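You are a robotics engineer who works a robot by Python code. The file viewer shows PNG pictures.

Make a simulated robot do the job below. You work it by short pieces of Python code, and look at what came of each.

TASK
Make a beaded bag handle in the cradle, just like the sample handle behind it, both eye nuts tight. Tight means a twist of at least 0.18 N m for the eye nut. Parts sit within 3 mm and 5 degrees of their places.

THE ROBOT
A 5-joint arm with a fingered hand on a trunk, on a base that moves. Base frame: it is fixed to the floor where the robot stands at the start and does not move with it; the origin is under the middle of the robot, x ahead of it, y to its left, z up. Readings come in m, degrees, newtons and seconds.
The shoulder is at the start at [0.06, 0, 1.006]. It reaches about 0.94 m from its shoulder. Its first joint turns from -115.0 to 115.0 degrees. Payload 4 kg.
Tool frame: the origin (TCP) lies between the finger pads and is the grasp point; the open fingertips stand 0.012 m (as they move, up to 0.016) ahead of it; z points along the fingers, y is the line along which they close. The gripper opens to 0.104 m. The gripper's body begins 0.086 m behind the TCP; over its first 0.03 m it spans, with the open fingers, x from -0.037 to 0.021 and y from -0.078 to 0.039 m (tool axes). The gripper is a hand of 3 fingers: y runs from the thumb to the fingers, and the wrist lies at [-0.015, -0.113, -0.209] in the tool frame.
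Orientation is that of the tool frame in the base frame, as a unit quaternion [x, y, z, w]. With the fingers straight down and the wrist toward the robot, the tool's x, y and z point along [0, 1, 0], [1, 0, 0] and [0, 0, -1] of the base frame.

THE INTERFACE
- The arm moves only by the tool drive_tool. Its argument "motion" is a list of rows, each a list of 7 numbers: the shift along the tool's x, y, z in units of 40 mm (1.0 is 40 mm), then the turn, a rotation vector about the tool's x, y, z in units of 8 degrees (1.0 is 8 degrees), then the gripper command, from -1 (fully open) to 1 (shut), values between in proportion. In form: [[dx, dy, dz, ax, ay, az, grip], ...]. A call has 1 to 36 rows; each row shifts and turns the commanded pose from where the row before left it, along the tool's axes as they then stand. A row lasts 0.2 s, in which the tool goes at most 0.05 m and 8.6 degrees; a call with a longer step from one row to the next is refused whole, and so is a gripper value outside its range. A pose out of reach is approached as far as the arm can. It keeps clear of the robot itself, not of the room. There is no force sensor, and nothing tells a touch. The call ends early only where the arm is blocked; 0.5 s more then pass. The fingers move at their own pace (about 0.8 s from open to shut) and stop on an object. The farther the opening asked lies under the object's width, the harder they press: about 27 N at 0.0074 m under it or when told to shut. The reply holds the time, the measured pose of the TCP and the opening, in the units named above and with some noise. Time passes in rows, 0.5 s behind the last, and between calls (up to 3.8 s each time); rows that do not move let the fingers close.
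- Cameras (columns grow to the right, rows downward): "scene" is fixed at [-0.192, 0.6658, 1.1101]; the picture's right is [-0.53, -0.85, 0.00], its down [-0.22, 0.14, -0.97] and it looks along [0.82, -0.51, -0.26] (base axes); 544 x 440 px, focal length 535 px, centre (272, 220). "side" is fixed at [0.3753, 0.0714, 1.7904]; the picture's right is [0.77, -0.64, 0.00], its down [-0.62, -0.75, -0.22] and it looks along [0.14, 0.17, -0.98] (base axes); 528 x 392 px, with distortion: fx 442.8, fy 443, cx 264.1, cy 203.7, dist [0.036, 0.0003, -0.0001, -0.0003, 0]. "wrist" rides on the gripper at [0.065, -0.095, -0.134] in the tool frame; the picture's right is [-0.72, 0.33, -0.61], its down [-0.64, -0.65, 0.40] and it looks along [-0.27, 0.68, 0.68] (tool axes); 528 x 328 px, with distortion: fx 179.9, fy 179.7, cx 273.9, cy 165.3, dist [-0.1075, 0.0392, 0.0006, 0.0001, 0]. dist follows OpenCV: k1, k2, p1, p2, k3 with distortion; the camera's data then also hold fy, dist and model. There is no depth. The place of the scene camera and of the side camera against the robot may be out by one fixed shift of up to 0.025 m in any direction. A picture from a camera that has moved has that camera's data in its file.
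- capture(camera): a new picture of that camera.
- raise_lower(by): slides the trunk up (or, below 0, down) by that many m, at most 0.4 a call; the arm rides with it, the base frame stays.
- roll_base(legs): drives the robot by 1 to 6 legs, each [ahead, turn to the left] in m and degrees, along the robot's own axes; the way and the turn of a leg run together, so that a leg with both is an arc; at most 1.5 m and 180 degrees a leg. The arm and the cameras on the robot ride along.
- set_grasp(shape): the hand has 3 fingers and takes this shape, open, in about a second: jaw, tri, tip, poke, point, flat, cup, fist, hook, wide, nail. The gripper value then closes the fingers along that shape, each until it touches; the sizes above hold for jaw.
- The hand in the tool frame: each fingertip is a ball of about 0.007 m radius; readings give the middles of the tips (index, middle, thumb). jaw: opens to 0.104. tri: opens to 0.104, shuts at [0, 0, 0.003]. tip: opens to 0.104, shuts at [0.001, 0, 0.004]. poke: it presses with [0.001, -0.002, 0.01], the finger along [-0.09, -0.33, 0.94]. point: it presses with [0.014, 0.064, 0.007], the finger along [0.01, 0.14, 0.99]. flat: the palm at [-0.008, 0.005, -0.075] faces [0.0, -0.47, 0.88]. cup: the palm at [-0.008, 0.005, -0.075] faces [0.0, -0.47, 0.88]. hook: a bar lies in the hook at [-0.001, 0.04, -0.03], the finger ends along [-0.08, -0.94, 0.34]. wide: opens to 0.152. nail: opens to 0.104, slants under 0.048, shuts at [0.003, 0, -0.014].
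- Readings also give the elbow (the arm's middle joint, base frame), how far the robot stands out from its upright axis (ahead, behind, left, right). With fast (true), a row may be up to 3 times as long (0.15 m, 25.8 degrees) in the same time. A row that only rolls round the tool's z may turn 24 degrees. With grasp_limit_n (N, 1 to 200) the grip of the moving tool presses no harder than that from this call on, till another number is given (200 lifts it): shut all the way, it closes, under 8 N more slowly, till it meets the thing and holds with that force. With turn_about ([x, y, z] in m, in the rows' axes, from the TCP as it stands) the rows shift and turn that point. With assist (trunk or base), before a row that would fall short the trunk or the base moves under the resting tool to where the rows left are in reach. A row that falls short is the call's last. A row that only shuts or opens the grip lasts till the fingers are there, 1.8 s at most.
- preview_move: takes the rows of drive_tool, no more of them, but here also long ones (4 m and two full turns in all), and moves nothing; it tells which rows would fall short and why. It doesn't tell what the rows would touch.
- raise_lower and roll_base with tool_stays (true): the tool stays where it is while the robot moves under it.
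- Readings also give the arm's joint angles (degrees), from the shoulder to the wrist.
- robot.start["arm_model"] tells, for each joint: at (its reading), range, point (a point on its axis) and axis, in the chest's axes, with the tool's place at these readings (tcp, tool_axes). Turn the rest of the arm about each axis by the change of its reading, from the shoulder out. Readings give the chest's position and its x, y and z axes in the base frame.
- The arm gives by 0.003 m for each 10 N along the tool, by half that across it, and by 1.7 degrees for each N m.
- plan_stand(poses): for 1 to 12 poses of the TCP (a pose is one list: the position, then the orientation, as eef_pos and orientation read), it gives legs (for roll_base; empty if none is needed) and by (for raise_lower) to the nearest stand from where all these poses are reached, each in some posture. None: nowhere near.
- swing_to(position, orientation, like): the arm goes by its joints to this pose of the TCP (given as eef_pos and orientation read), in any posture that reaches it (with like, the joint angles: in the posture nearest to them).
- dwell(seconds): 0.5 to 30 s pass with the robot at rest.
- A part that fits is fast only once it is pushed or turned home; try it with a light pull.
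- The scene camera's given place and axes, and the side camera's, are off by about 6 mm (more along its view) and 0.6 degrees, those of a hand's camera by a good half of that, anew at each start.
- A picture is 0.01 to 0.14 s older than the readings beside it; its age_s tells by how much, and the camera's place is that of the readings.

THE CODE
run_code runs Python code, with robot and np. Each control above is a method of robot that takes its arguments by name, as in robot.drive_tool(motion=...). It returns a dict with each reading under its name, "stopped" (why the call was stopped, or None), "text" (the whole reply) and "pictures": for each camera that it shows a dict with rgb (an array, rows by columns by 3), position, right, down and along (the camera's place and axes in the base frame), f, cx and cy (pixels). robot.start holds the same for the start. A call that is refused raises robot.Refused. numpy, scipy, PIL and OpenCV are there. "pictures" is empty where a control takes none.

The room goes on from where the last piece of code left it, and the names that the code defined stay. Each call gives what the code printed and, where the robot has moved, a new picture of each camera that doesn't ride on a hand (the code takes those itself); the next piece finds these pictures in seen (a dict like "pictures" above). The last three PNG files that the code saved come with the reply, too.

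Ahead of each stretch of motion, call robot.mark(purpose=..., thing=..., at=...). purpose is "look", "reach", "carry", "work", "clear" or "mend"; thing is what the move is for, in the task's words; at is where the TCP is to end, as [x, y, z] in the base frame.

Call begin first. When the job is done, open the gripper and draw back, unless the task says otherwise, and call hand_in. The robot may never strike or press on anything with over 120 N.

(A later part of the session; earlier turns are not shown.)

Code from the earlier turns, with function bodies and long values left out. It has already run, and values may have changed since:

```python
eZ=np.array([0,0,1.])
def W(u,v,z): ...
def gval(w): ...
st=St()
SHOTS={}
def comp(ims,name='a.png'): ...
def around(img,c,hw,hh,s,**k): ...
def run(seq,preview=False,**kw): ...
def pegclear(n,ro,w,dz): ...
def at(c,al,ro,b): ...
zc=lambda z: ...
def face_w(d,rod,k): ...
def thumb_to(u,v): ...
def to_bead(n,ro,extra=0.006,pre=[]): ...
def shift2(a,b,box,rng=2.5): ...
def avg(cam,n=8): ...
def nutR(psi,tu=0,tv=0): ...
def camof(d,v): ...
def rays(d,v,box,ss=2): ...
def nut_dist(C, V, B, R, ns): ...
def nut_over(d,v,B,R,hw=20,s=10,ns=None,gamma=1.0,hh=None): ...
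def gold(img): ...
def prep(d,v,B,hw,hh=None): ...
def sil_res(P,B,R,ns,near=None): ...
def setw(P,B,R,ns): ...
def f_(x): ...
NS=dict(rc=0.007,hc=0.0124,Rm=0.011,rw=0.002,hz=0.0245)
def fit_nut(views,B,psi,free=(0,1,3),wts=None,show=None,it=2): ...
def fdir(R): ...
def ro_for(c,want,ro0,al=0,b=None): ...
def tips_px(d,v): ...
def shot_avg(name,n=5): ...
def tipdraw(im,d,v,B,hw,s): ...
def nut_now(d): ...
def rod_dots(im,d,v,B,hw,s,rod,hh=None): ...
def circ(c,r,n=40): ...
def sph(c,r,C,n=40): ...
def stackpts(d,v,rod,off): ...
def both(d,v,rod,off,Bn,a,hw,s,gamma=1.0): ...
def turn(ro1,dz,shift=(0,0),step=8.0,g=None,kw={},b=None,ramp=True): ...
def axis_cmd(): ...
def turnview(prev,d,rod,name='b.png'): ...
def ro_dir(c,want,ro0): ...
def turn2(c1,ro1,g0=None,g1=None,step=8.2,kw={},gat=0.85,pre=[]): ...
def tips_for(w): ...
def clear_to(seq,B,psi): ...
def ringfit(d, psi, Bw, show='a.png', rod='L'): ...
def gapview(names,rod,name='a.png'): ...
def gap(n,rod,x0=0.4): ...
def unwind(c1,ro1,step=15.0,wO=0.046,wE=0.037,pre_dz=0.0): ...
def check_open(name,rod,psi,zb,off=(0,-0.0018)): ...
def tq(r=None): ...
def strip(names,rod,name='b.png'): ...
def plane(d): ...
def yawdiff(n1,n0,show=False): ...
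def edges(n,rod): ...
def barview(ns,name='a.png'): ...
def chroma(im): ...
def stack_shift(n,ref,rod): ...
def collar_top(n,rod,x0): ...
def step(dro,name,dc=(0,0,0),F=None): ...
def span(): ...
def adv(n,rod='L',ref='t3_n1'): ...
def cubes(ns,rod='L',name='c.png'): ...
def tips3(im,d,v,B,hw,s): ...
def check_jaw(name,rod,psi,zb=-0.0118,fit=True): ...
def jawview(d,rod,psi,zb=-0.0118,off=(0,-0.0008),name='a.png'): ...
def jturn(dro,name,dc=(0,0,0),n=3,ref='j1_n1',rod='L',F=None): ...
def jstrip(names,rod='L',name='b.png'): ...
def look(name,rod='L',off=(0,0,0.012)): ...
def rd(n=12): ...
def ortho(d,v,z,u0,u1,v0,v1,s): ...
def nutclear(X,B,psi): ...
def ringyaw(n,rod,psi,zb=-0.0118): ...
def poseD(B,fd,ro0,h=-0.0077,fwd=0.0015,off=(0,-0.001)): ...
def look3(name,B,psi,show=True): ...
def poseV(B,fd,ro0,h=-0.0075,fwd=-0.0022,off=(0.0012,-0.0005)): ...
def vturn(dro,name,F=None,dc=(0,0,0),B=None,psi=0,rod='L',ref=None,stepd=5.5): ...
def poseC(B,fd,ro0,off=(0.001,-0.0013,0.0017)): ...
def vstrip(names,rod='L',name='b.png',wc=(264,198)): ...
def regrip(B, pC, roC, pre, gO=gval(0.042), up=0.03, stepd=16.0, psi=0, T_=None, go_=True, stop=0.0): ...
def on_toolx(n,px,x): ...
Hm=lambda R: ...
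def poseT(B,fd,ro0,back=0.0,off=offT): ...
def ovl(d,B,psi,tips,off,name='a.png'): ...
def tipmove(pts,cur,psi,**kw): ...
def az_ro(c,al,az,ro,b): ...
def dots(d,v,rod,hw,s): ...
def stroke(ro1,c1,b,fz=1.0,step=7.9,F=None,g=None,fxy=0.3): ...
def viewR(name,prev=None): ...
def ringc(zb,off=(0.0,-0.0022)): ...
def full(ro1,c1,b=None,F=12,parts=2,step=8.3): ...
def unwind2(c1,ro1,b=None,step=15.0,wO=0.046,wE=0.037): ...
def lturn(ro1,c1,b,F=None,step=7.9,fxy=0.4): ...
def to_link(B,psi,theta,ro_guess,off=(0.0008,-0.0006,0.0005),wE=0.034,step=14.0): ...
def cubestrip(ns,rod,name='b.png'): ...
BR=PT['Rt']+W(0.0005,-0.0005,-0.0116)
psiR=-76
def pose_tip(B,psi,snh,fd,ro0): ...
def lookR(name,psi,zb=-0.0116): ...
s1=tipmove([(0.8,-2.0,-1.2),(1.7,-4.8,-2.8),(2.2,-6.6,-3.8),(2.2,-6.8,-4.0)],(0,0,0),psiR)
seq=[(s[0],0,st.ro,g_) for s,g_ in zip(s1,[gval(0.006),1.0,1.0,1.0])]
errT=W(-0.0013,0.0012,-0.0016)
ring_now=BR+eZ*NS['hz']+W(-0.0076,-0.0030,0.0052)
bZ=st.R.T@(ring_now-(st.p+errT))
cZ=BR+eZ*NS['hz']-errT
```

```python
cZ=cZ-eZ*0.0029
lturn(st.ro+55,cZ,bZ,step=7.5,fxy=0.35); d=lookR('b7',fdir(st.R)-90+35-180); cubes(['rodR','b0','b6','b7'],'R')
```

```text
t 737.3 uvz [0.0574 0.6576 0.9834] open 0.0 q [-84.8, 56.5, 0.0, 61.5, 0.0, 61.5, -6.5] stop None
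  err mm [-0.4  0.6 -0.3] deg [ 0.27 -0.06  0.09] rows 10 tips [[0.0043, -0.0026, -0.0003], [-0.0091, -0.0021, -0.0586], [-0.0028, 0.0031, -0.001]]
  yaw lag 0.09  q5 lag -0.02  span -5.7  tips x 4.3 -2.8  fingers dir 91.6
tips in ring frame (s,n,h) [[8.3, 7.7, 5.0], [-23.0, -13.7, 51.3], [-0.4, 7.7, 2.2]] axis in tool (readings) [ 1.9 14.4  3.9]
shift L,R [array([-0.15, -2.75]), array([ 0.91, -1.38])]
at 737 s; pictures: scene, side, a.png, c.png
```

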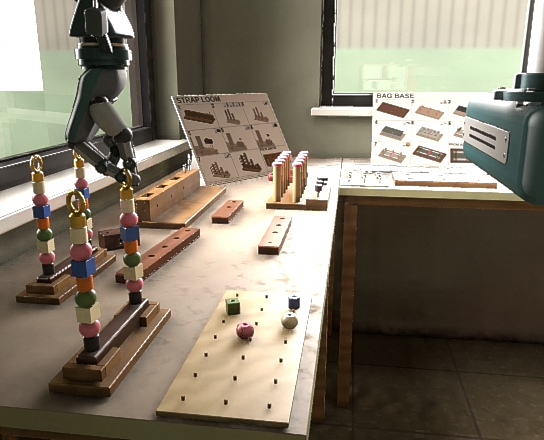

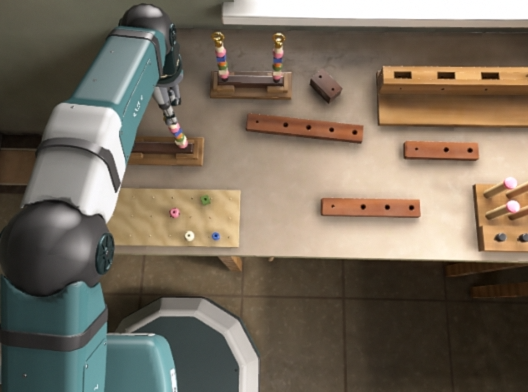

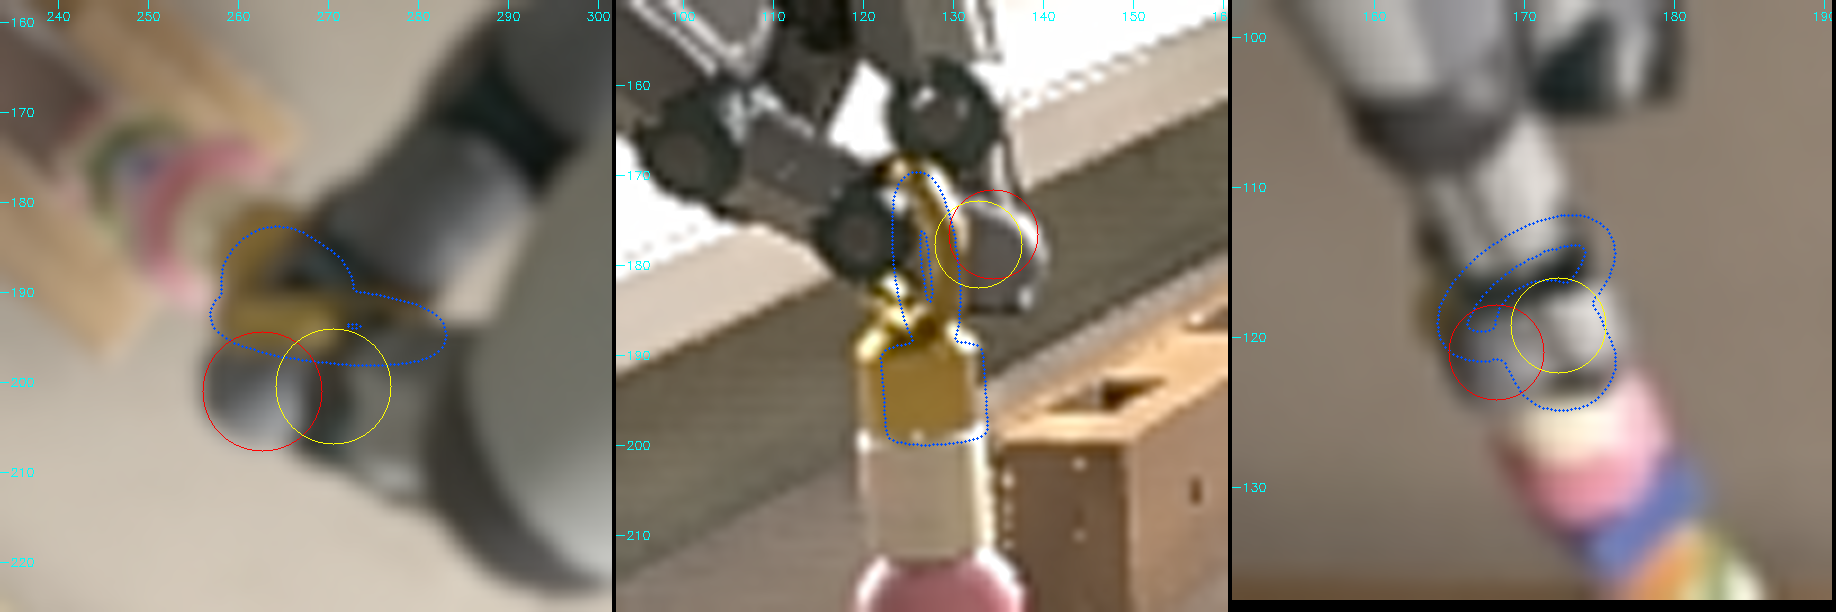

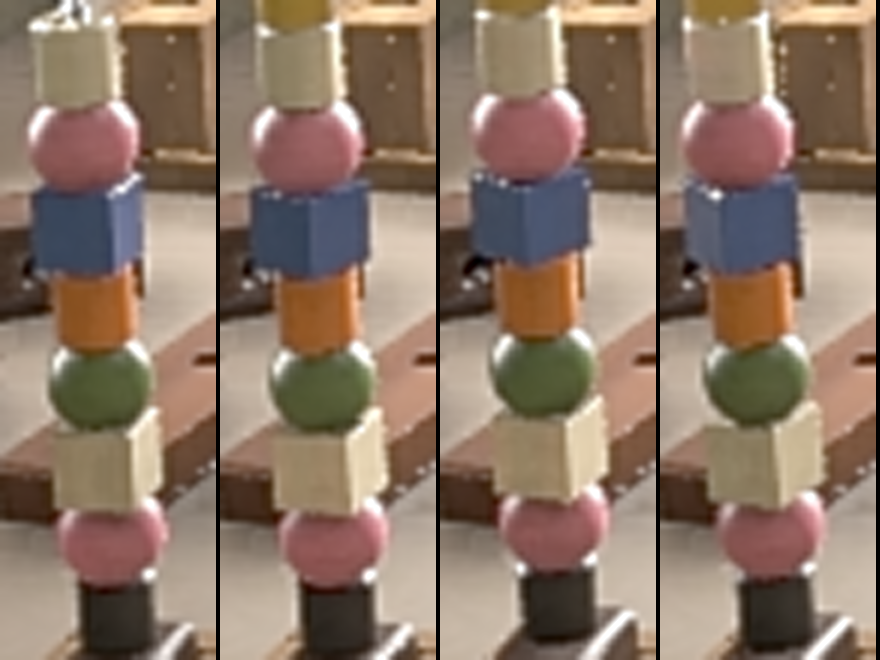

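```python
cZ=cZ+W(0.0010,-0.0012,-0.0006)
def tstep(dro,name,ref,step=5.0):
    lturn(st.ro+dro,cZ,bZ,step=step,fxy=0.6); d=lookR(name,fdir(st.R)-90+38-180); print(yawdiff(name,ref)); return d
d=tstep(30,'b8','b7'); cubes(['rodR','b6','b7','b8'],'R')
```

```text
t 739.7 uvz [0.0526 0.6596 0.9822] open 0.0 q [-83.6, 54.8, 0.0, 65.1, 0.0, 60.0, 23.5] stop None
  err mm [-1.7  3.2 -0.9] deg [ 0.04 -0.    0.08] rows 8 tips [[0.0035, -0.0048, -0.0009], [-0.0091, -0.0021, -0.0586], [-0.0046, 0.0063, -0.002]]
  yaw lag 0.08  q5 lag -0.02  span -11.1  tips x 3.5 -4.6  fingers dir 60.3
tips in ring frame (s,n,h) [[8.5, 7.1, 5.6], [-24.1, -14.3, 50.1], [-3.7, 4.5, -0.2]] axis in tool (readings) [ 1.1 12.3  3.9]
shift L,R [array([ 2.66, -2.48]), array([ 2.25, -1.67])]
yaw 0.12 tilt [-0.01 -0.  ] shift [-0.1  0.5 -0.3] n 32 med 0.64
at 740 s; pictures: scene, side, a.png, c.png
```

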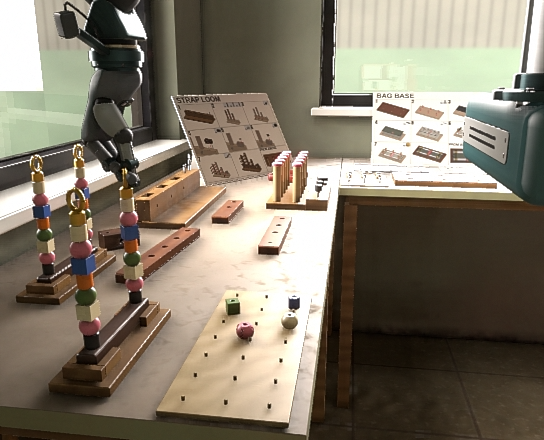

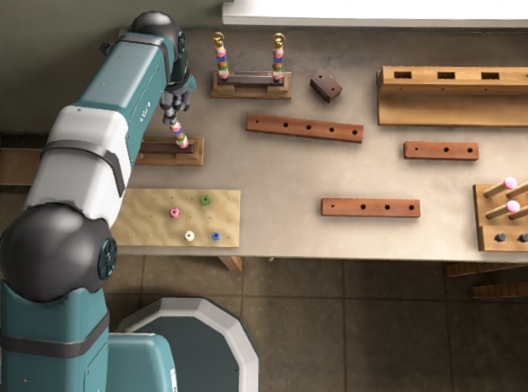

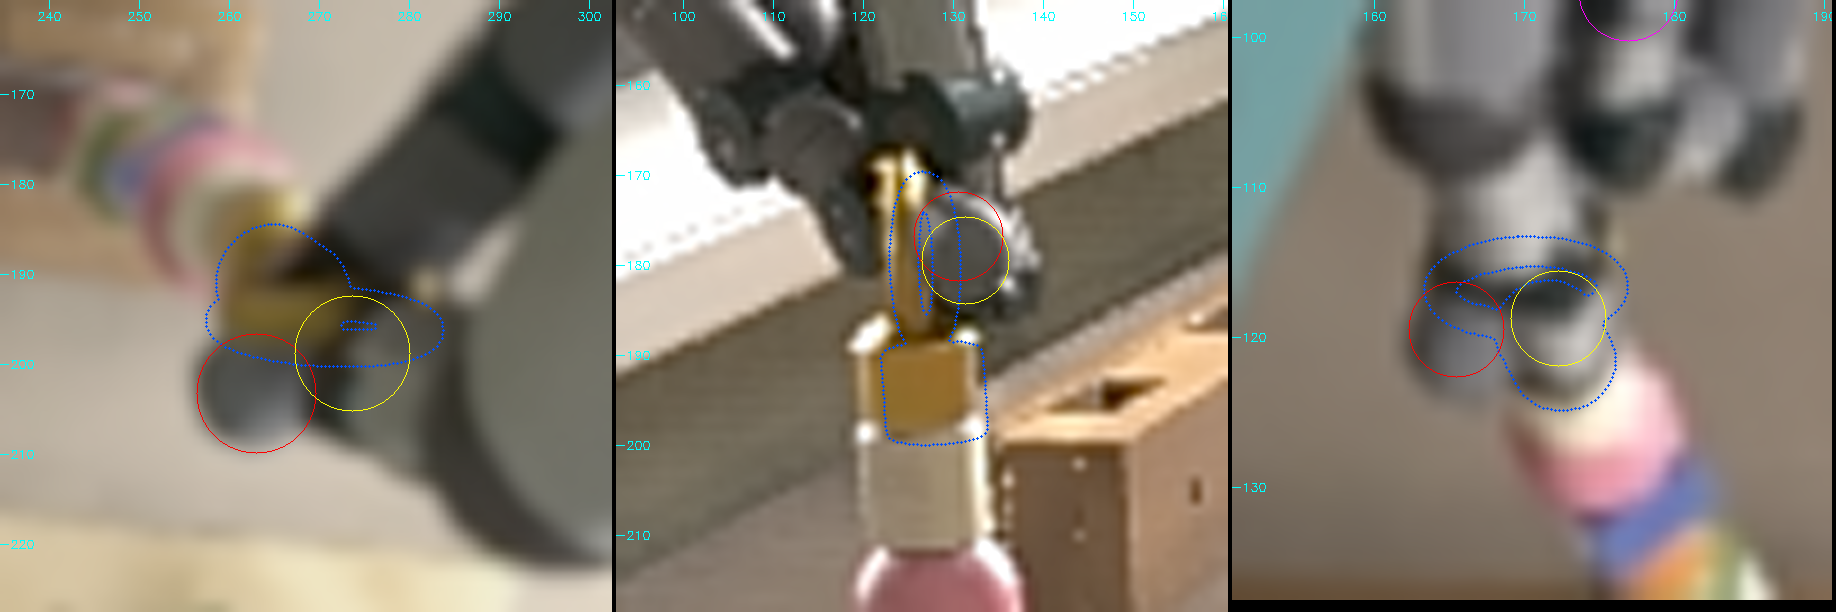

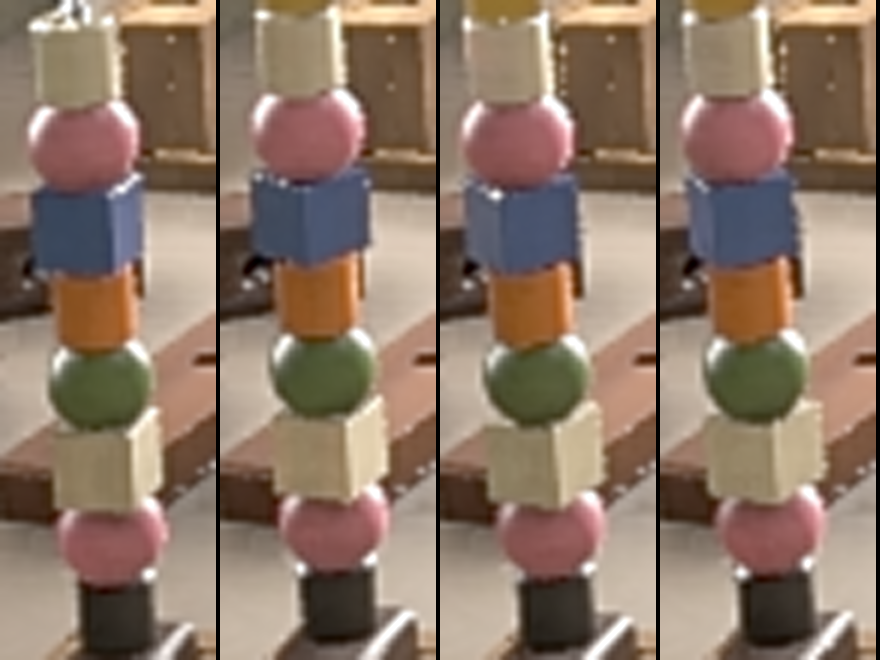

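```python
cZ=cZ+W(-0.0002,-0.0016,-0.0025)
lturn(st.ro+28,cZ,bZ,step=5.0,fxy=0.5,F=11); d=lookR('b9',fdir(st.R)-90+40-180); print(yawdiff('b9','b8')); cubes(['rodR','b7','b8','b9'],'R')
```

```text
t 741.7 uvz [0.0491 0.6577 0.9795] open 0.0007 q [-83.1, 51.7, 0.0, 71.3, 0.0, 56.6, 51.5] stop None
  err mm [-1.6  0.3 -1.1] deg [ 0.37 -0.09  0.06] rows 8 tips [[0.0035, -0.0048, -0.0009], [-0.0091, -0.0021, -0.0586], [-0.0046, 0.0063, -0.002]]
  yaw lag 0.06  q5 lag -0.02  span -11.1  tips x 3.5 -4.6  fingers dir 31.8
tips in ring frame (s,n,h) [[7.9, 10.8, 2.9], [-25.5, -9.4, 47.4], [-4.5, 8.7, -2.9]] axis in tool (readings) [ 4.4 12.7  0.2]
shift L,R [array([ 1.74, -0.87]), array([ 0.65, -0.17])]
yaw 0.04 tilt [ 0.38 -0.27] shift [-1.8 -1.5  1.7] n 50 med 0.77
at 742 s; pictures: scene, side, a.png, c.png
```

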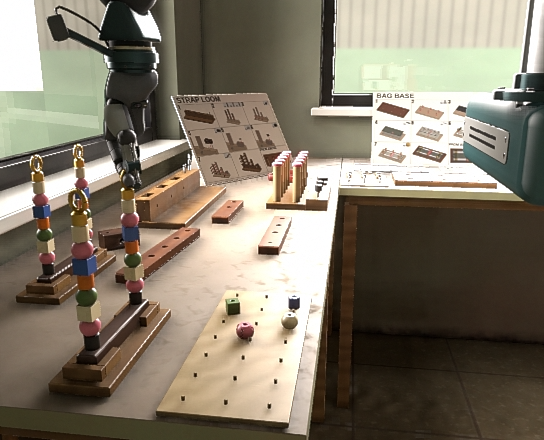

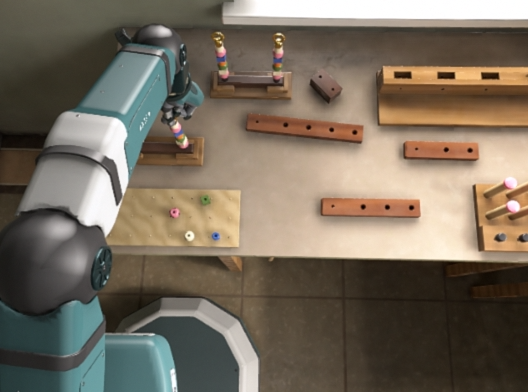

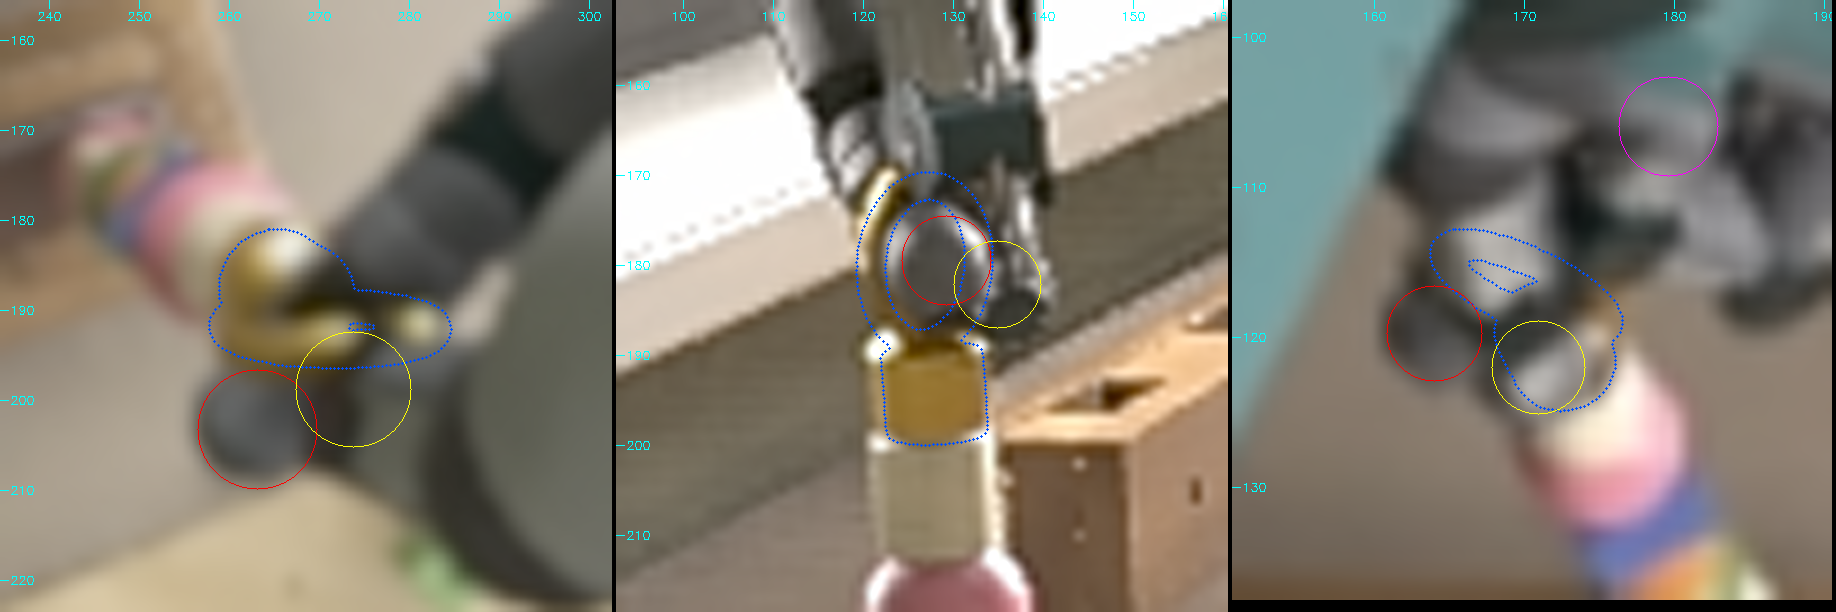

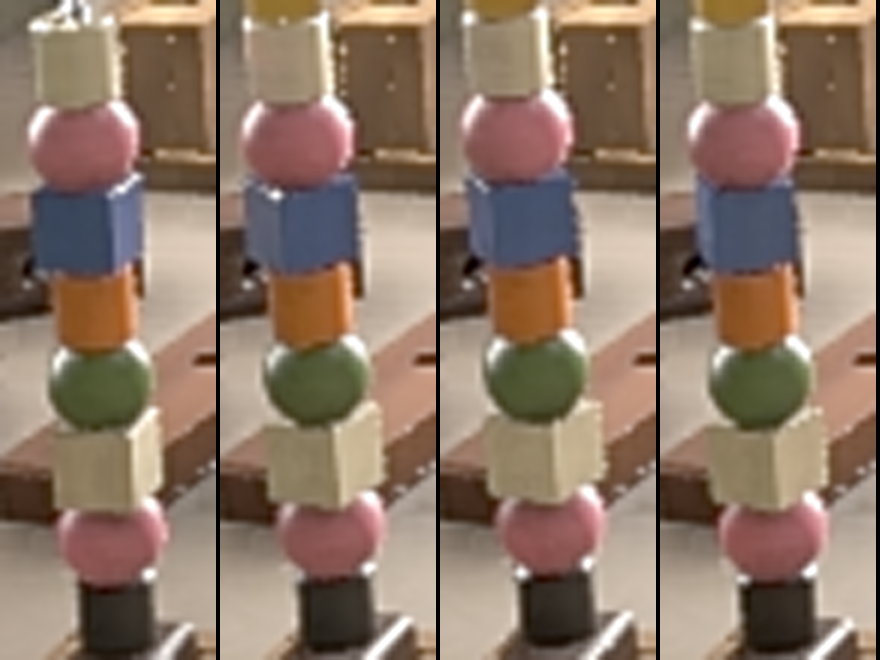

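```python
c_=st.p+st.R@bZ; bZ=bZ+np.array([0.0012,-0.0018,-0.0012]); cZ=st.p+st.R@bZ+W(-0.0015,0.0,-0.0004)
lturn(st.ro+25,cZ,bZ,step=5.0,fxy=0.5); d=lookR('b10',fdir(st.R)-90+40-180); print(yawdiff('b10','b9')); cubes(['rodR','b8','b9','b10'],'R')
```

```text
t 743.6 uvz [0.0451 0.6609 0.979 ] open 0.0003 q [-83.3, 49.6, 0.0, 75.5, 0.0, 54.7, 76.3] stop None
  err mm [-2.1  0.7 -1.2] deg [ 0.24 -0.07  0.16] rows 7 tips [[0.0035, -0.0048, -0.0009], [-0.0091, -0.0021, -0.0586], [-0.0046, 0.0063, -0.002]]
  yaw lag 0.16  q5 lag 0.18  span -11.1  tips x 3.5 -4.6  fingers dir 7.0
tips in ring frame (s,n,h) [[8.3, 11.5, 2.4], [-25.1, -8.7, 46.9], [-4.1, 9.4, -3.4]] axis in tool (readings) [ 4.5 13.  -0.6]
shift L,R [array([ 0.86, -0.68]), array([0.17, 0.35])]
yaw 0.22 tilt [-0.1  -0.07] shift [-0.5 -0.3 -0.3] n 61 med 0.55
at 744 s; pictures: scene, side, a.png, c.png
```

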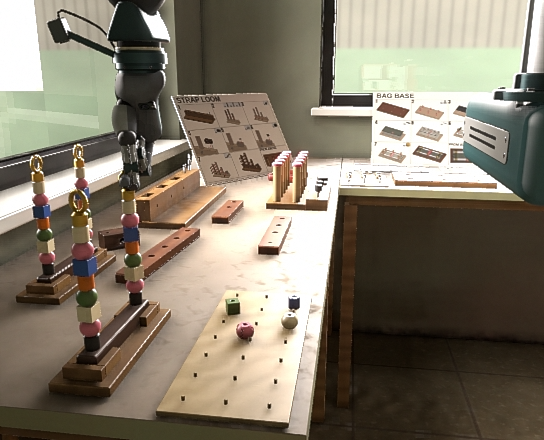

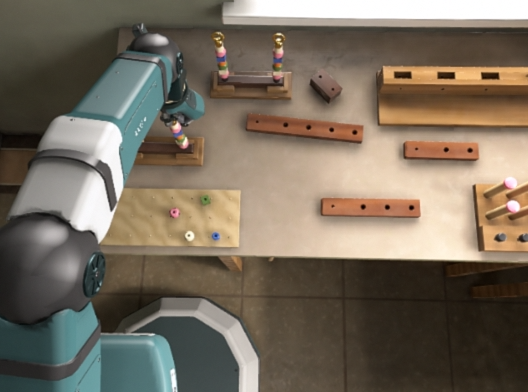

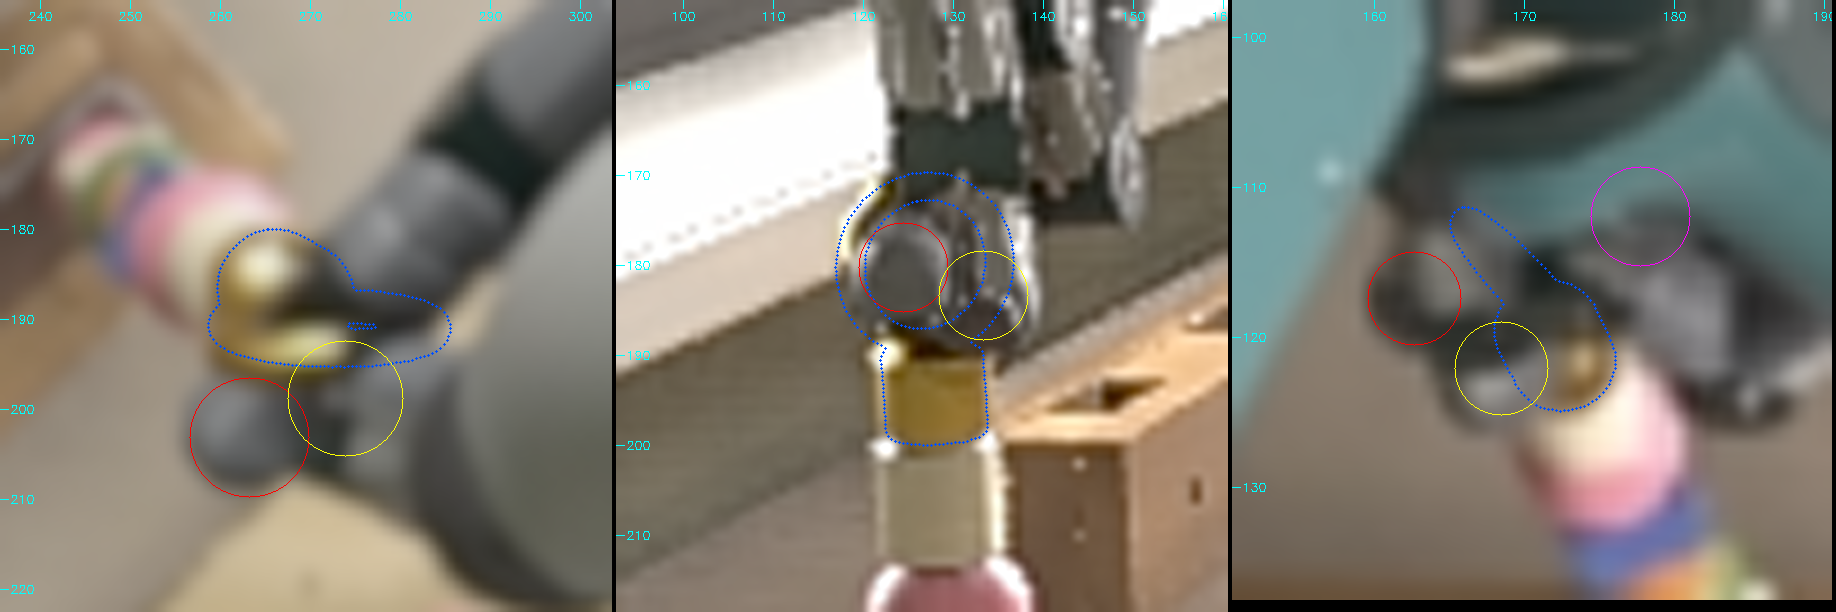

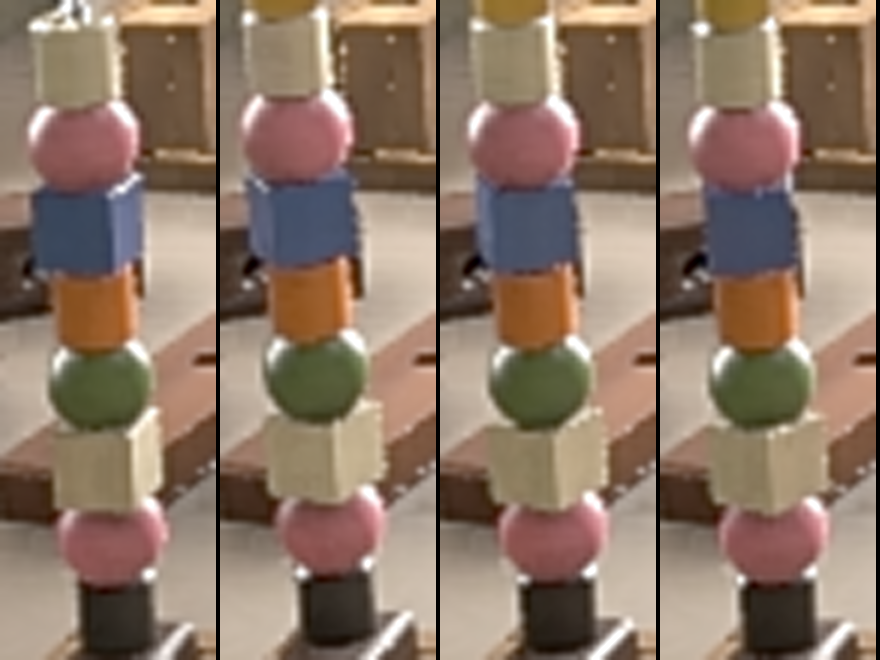

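```python
cZ=cZ+W(-0.0005,0.0,0.0)
lturn(st.ro+15,cZ,bZ,step=4.0,fxy=0.5); d=lookR('b11',fdir(st.R)-90+40-180); print(yawdiff('b11','b10')); cubes(['rodR','b9','b10','b11'],'R')
```

```text
t 745.4 uvz [0.0461 0.6648 0.9782] open 0.0003 q [-83.7, 48.4, 0.0, 77.8, 0.0, 53.7, 91.3] stop None
  err mm [-0.   2.6 -2. ] deg [ 0.14 -0.01  0.07] rows 6 tips [[0.0035, -0.0048, -0.0009], [-0.0091, -0.0021, -0.0586], [-0.0046, 0.0063, -0.002]]
  yaw lag 0.07  q5 lag 0.18  span -11.1  tips x 3.5 -4.6  fingers dir -7.6
tips in ring frame (s,n,h) [[8.1, 9.0, 1.6], [-25.3, -11.1, 46.1], [-4.2, 7.0, -4.2]] axis in tool (readings) [ 3.1 11.  -0.1]
shift L,R [array([1.45, 0.26]), array([0.19, 0.92])]
yaw -0.17 tilt [-0.02  0.06] shift [ 1.4 -0.2 -0. ] n 51 med 0.45
at 745 s; pictures: scene, side, a.png, c.png
```

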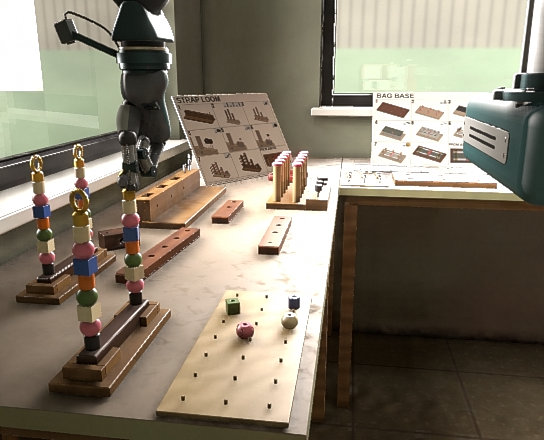

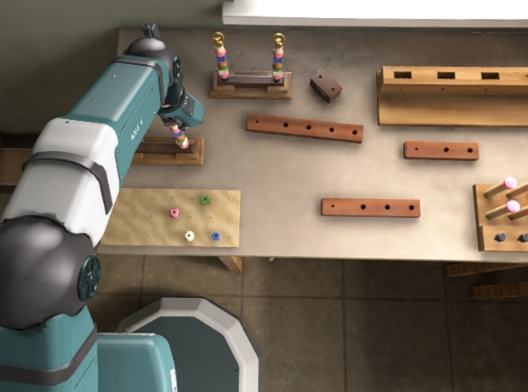

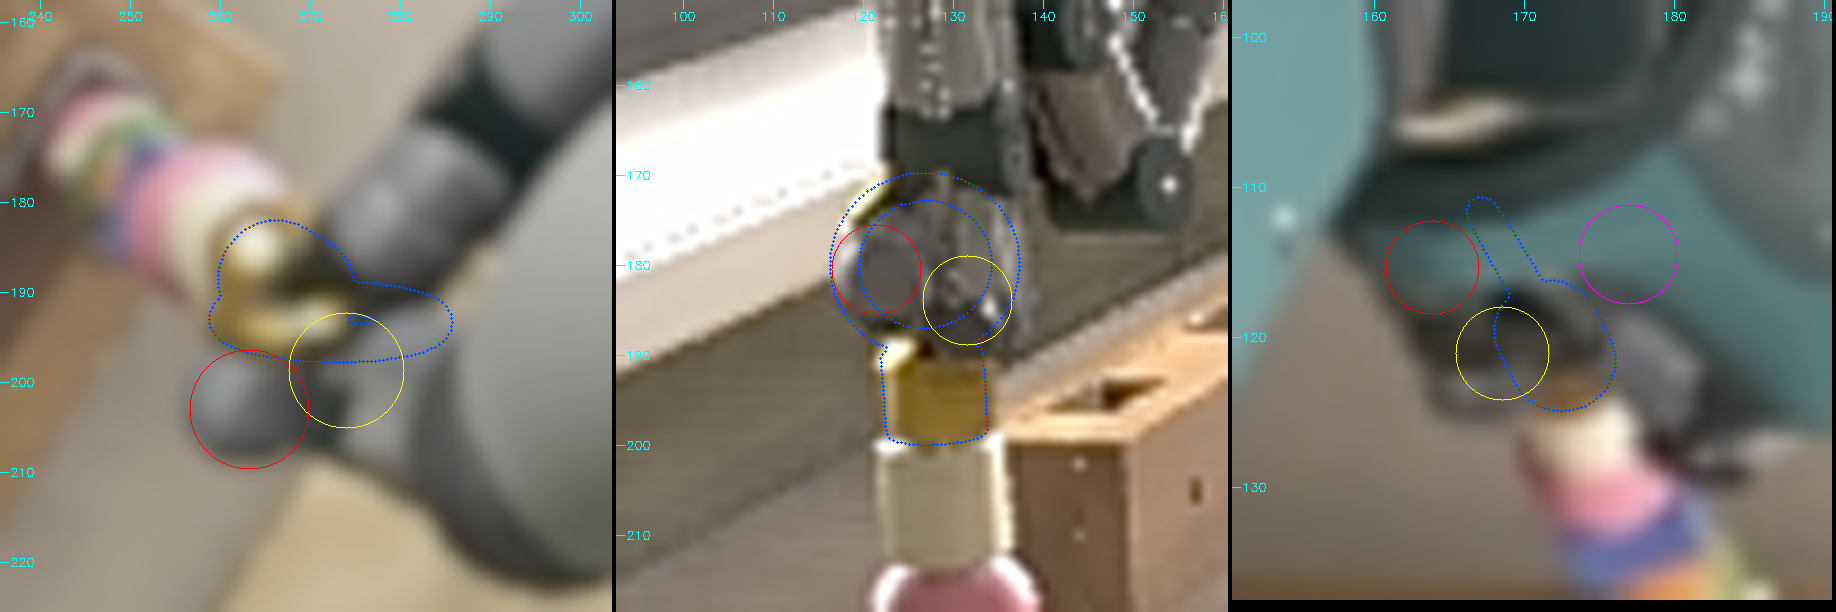

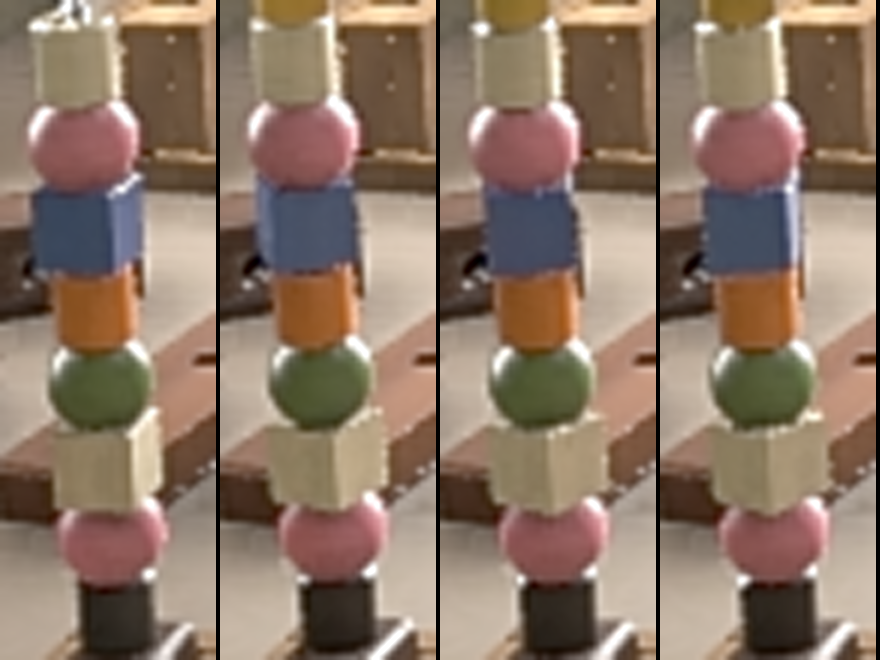

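```python
cZ=cZ+W(-0.0012,0.0,0.0)
lturn(st.ro+16,cZ,bZ,step=4.0,fxy=0.5); d=lookR('b12',fdir(st.R)-90+40-180); print(yawdiff('b12','b11')); cubes(['rodR','b10','b11','b12'],'R')
```

```text
t 747.0 uvz [0.0433 0.6654 0.9807] open 0.0002 q [-84.3, 47.3, 0.0, 79.7, 0.0, 53.0, 107.1] stop None
  err mm [-1.6  1.1  0.5] deg [-0.05  0.05  0.39] rows 6 tips [[0.0035, -0.0048, -0.0009], [-0.0091, -0.0021, -0.0586], [-0.0046, 0.0063, -0.002]]
  yaw lag 0.39  q5 lag 0.38  span -11.1  tips x 3.5 -4.6  fingers dir -22.9
tips in ring frame (s,n,h) [[7.1, 12.1, 4.1], [-26.3, -8.1, 48.6], [-5.3, 10.0, -1.7]] axis in tool (readings) [ 5.8 13.8  0.9]
shift L,R [array([1.8 , 0.33]), array([0.92, 1.18])]
yaw 0.16 tilt [-0.05  0.04] shift [0.4 0.2 1.3] n 53 med 0.39
at 747 s; pictures: scene, side, a.png, c.png
```

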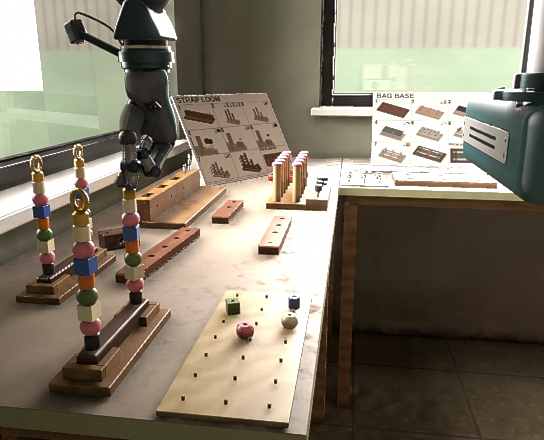

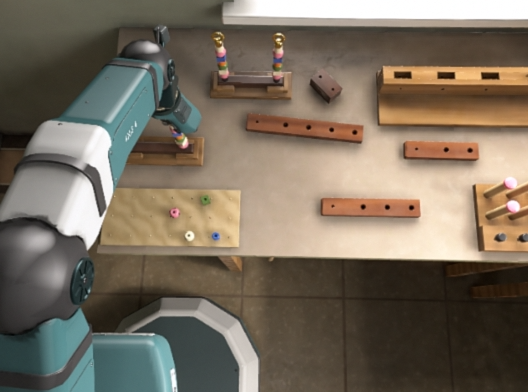

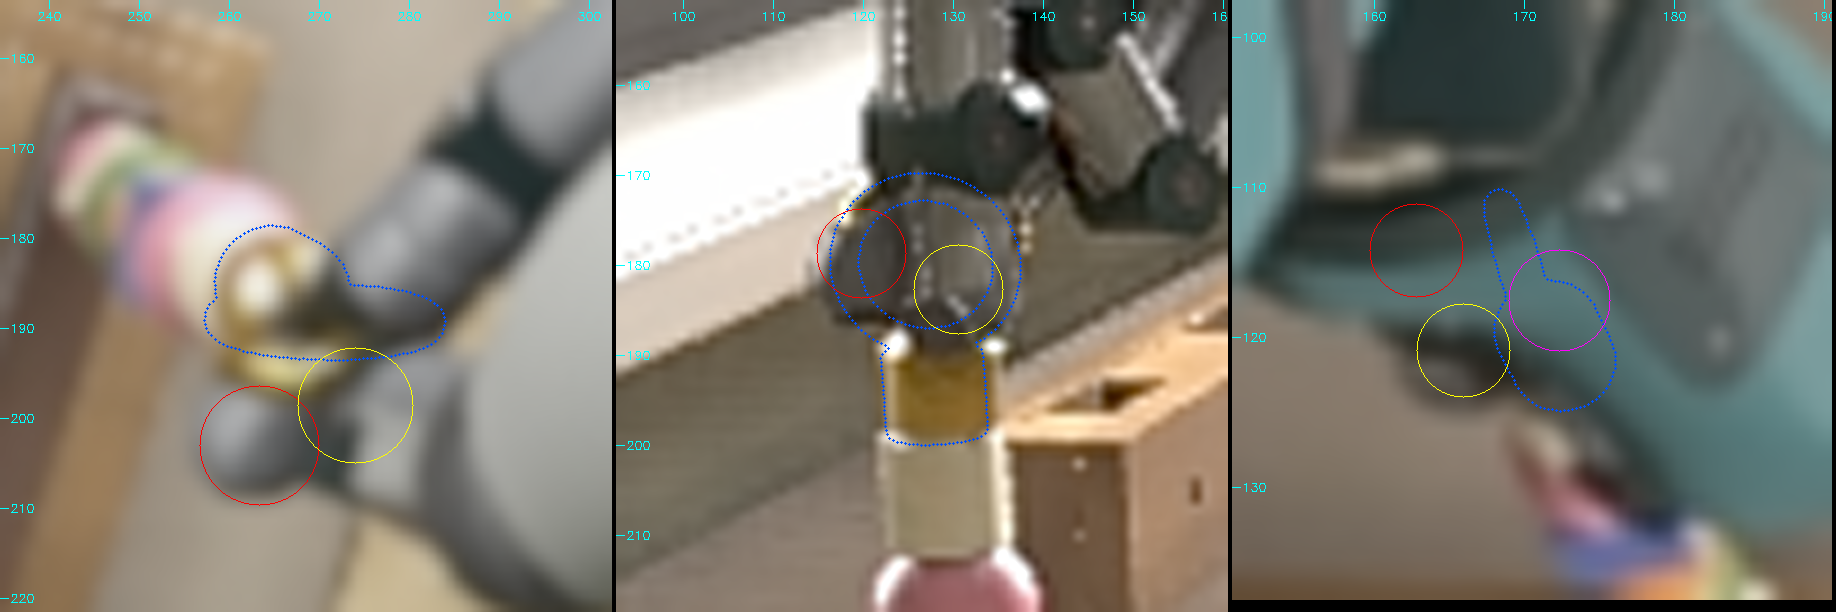

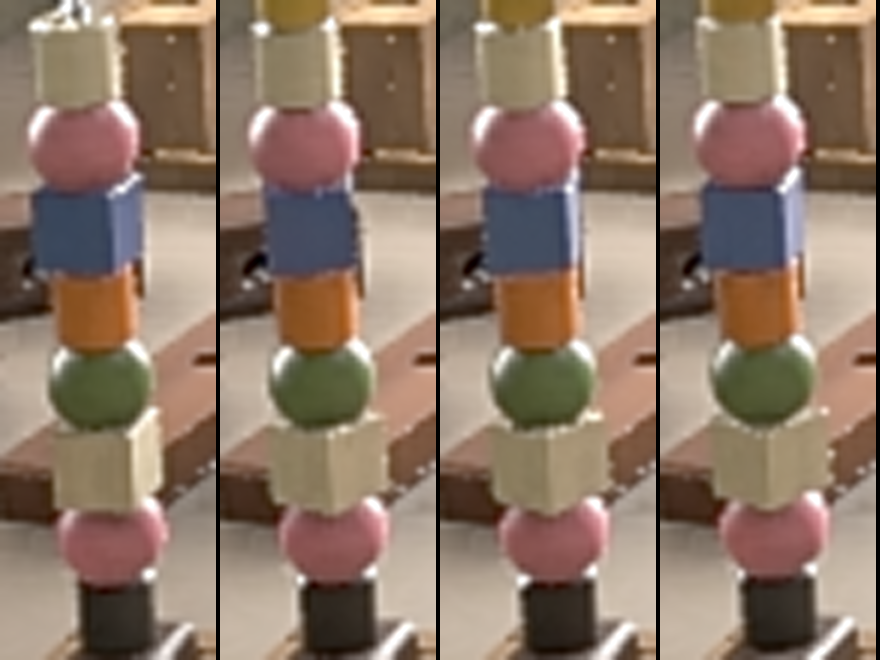

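```python
cZ=cZ+W(-0.0006,0.0003,-0.0009)
lturn(st.ro+14,cZ,bZ,step=3.6,fxy=0.5); d=lookR('b13',fdir(st.R)-90+52-180); print(yawdiff('b13','b12')); print(yawdiff('b13','a21')); cubes(['rodR','b11','b12','b13'],'R')
```

```text
t 748.5 uvz [0.0449 0.6669 0.9796] open 0.0002 q [-85.1, 46.8, 0.0, 80.8, 0.0, 52.4, 121.2] stop None
  err mm [0.1 0.4 0.3] deg [-0.   -0.03  0.42] rows 6 tips [[0.0035, -0.0048, -0.0009], [-0.0091, -0.0021, -0.0586], [-0.0046, 0.0063, -0.002]]
  yaw lag 0.42  q5 lag 0.28  span -11.1  tips x 3.5 -4.6  fingers dir -36.2
tips in ring frame (s,n,h) [[7.7, 9.3, 3.0], [-29.1, -3.5, 47.5], [-4.8, 9.8, -2.8]] axis in tool (readings) [ 6.  11.6  1.2]
shift L,R [array([0.02, 0.11]), array([0.1 , 0.86])]
yaw -0.02 tilt [ 0.02 -0.04] shift [-0.7  0.2 -0.1] n 56 med 0.36
yaw 0.70 tilt [ 0.07 -0.17] shift [-2.8  1.5 -4.2] n 36 med 0.56
at 748 s; pictures: scene, side, a.png, c.png
```

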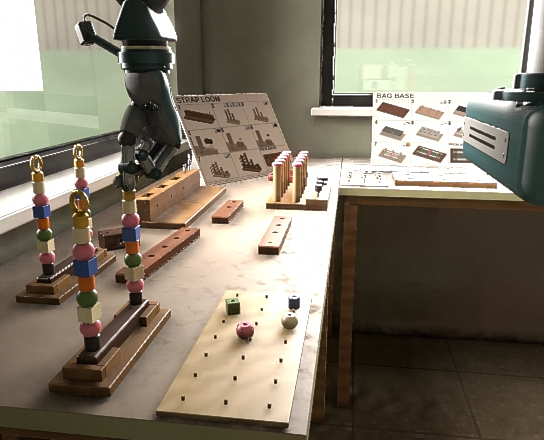

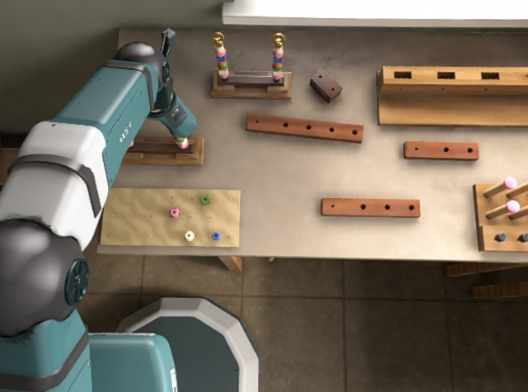

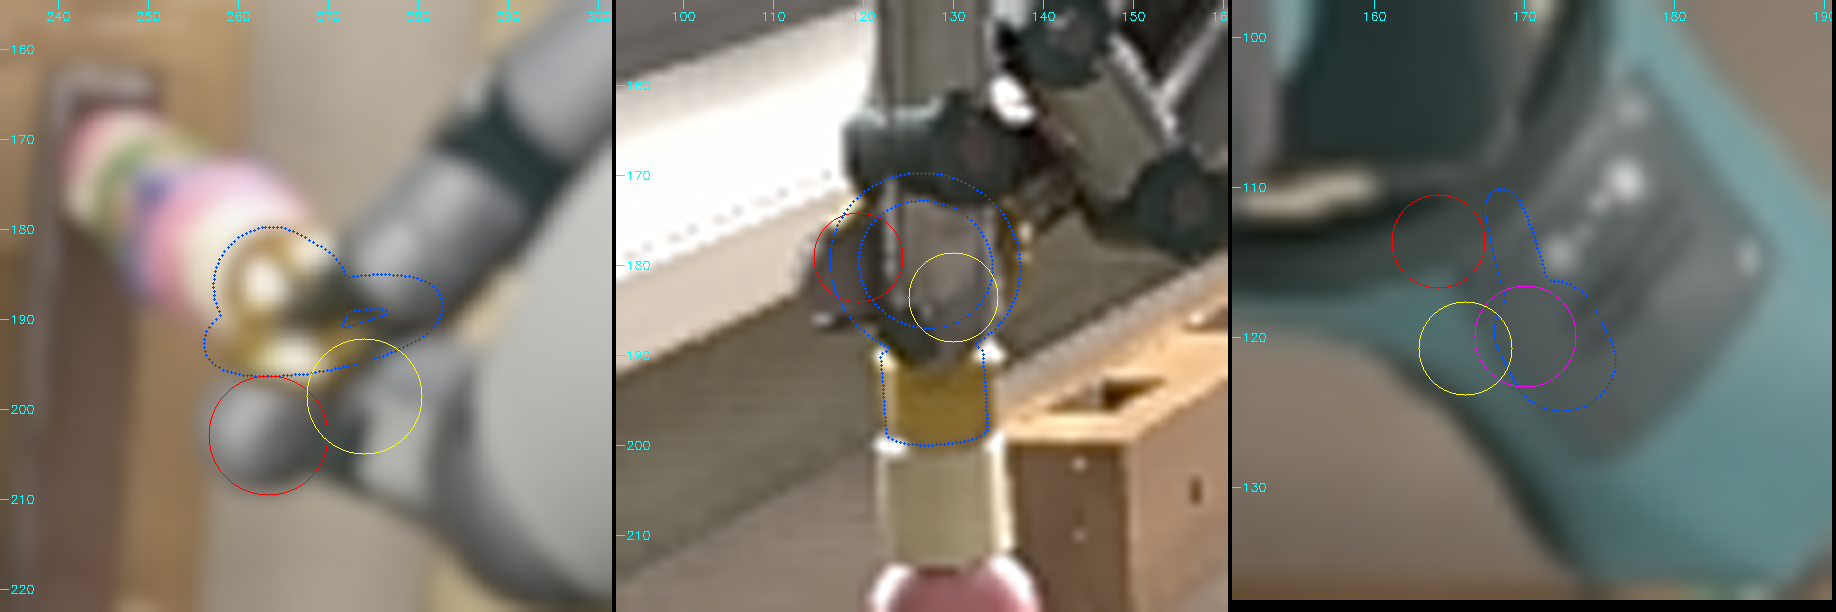

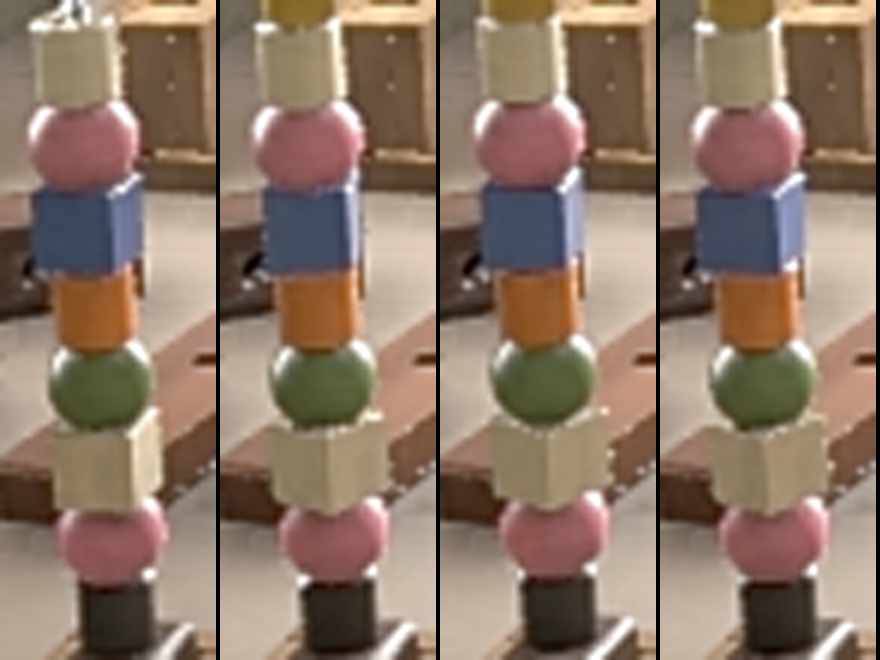

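```python
cZ=cZ+W(-0.0002,0.0003,0.0)
lturn(st.ro+11,cZ,bZ,step=3.4,fxy=0.5); d=lookR('b14',fdir(st.R)-90+58-180); print(yawdiff('b14','b13')); print(yawdiff('b14','a21')); cubes(['rodR','b12','b13','b14'],'R')
comp([around(SHOTS[n]['wrist'],(268,194),20,20,9,gamma=0.7) for n in['b9','b11','b12','b13','b14']],'b.png')
```

```text
t 749.9 uvz [0.044  0.6703 0.9785] open 0.0002 q [-85.6, 46.4, 0.0, 81.6, 0.0, 51.7, 132.3] stop None
  err mm [-1.2  2.3 -0.8] deg [ 0.21 -0.11  0.24] rows 5 tips [[0.0025, -0.005, 0.0006], [-0.0091, -0.0021, -0.0586], [-0.0046, 0.0063, -0.002]]
  yaw lag 0.24  q5 lag 0.18  span -11.3  tips x 2.5 -4.6  fingers dir -46.6
tips in ring frame (s,n,h) [[10.8, 10.6, 0.9], [-27.5, 0.3, 46.4], [-1.9, 11.0, -3.9]] axis in tool (readings) [ 5.7 12.4 -0.8]
shift L,R [array([0.02, 0.65]), array([0.1 , 0.86])]
yaw -0.49 tilt [0.03 0.03] shift [1.  1.  0.3] n 37 med 0.51
yaw 0.45 tilt [0.13 0.01] shift [-0.6  1.9 -3.4] n 35 med 0.35
at 750 s; pictures: scene, side, a.png, c.png, b.png
```

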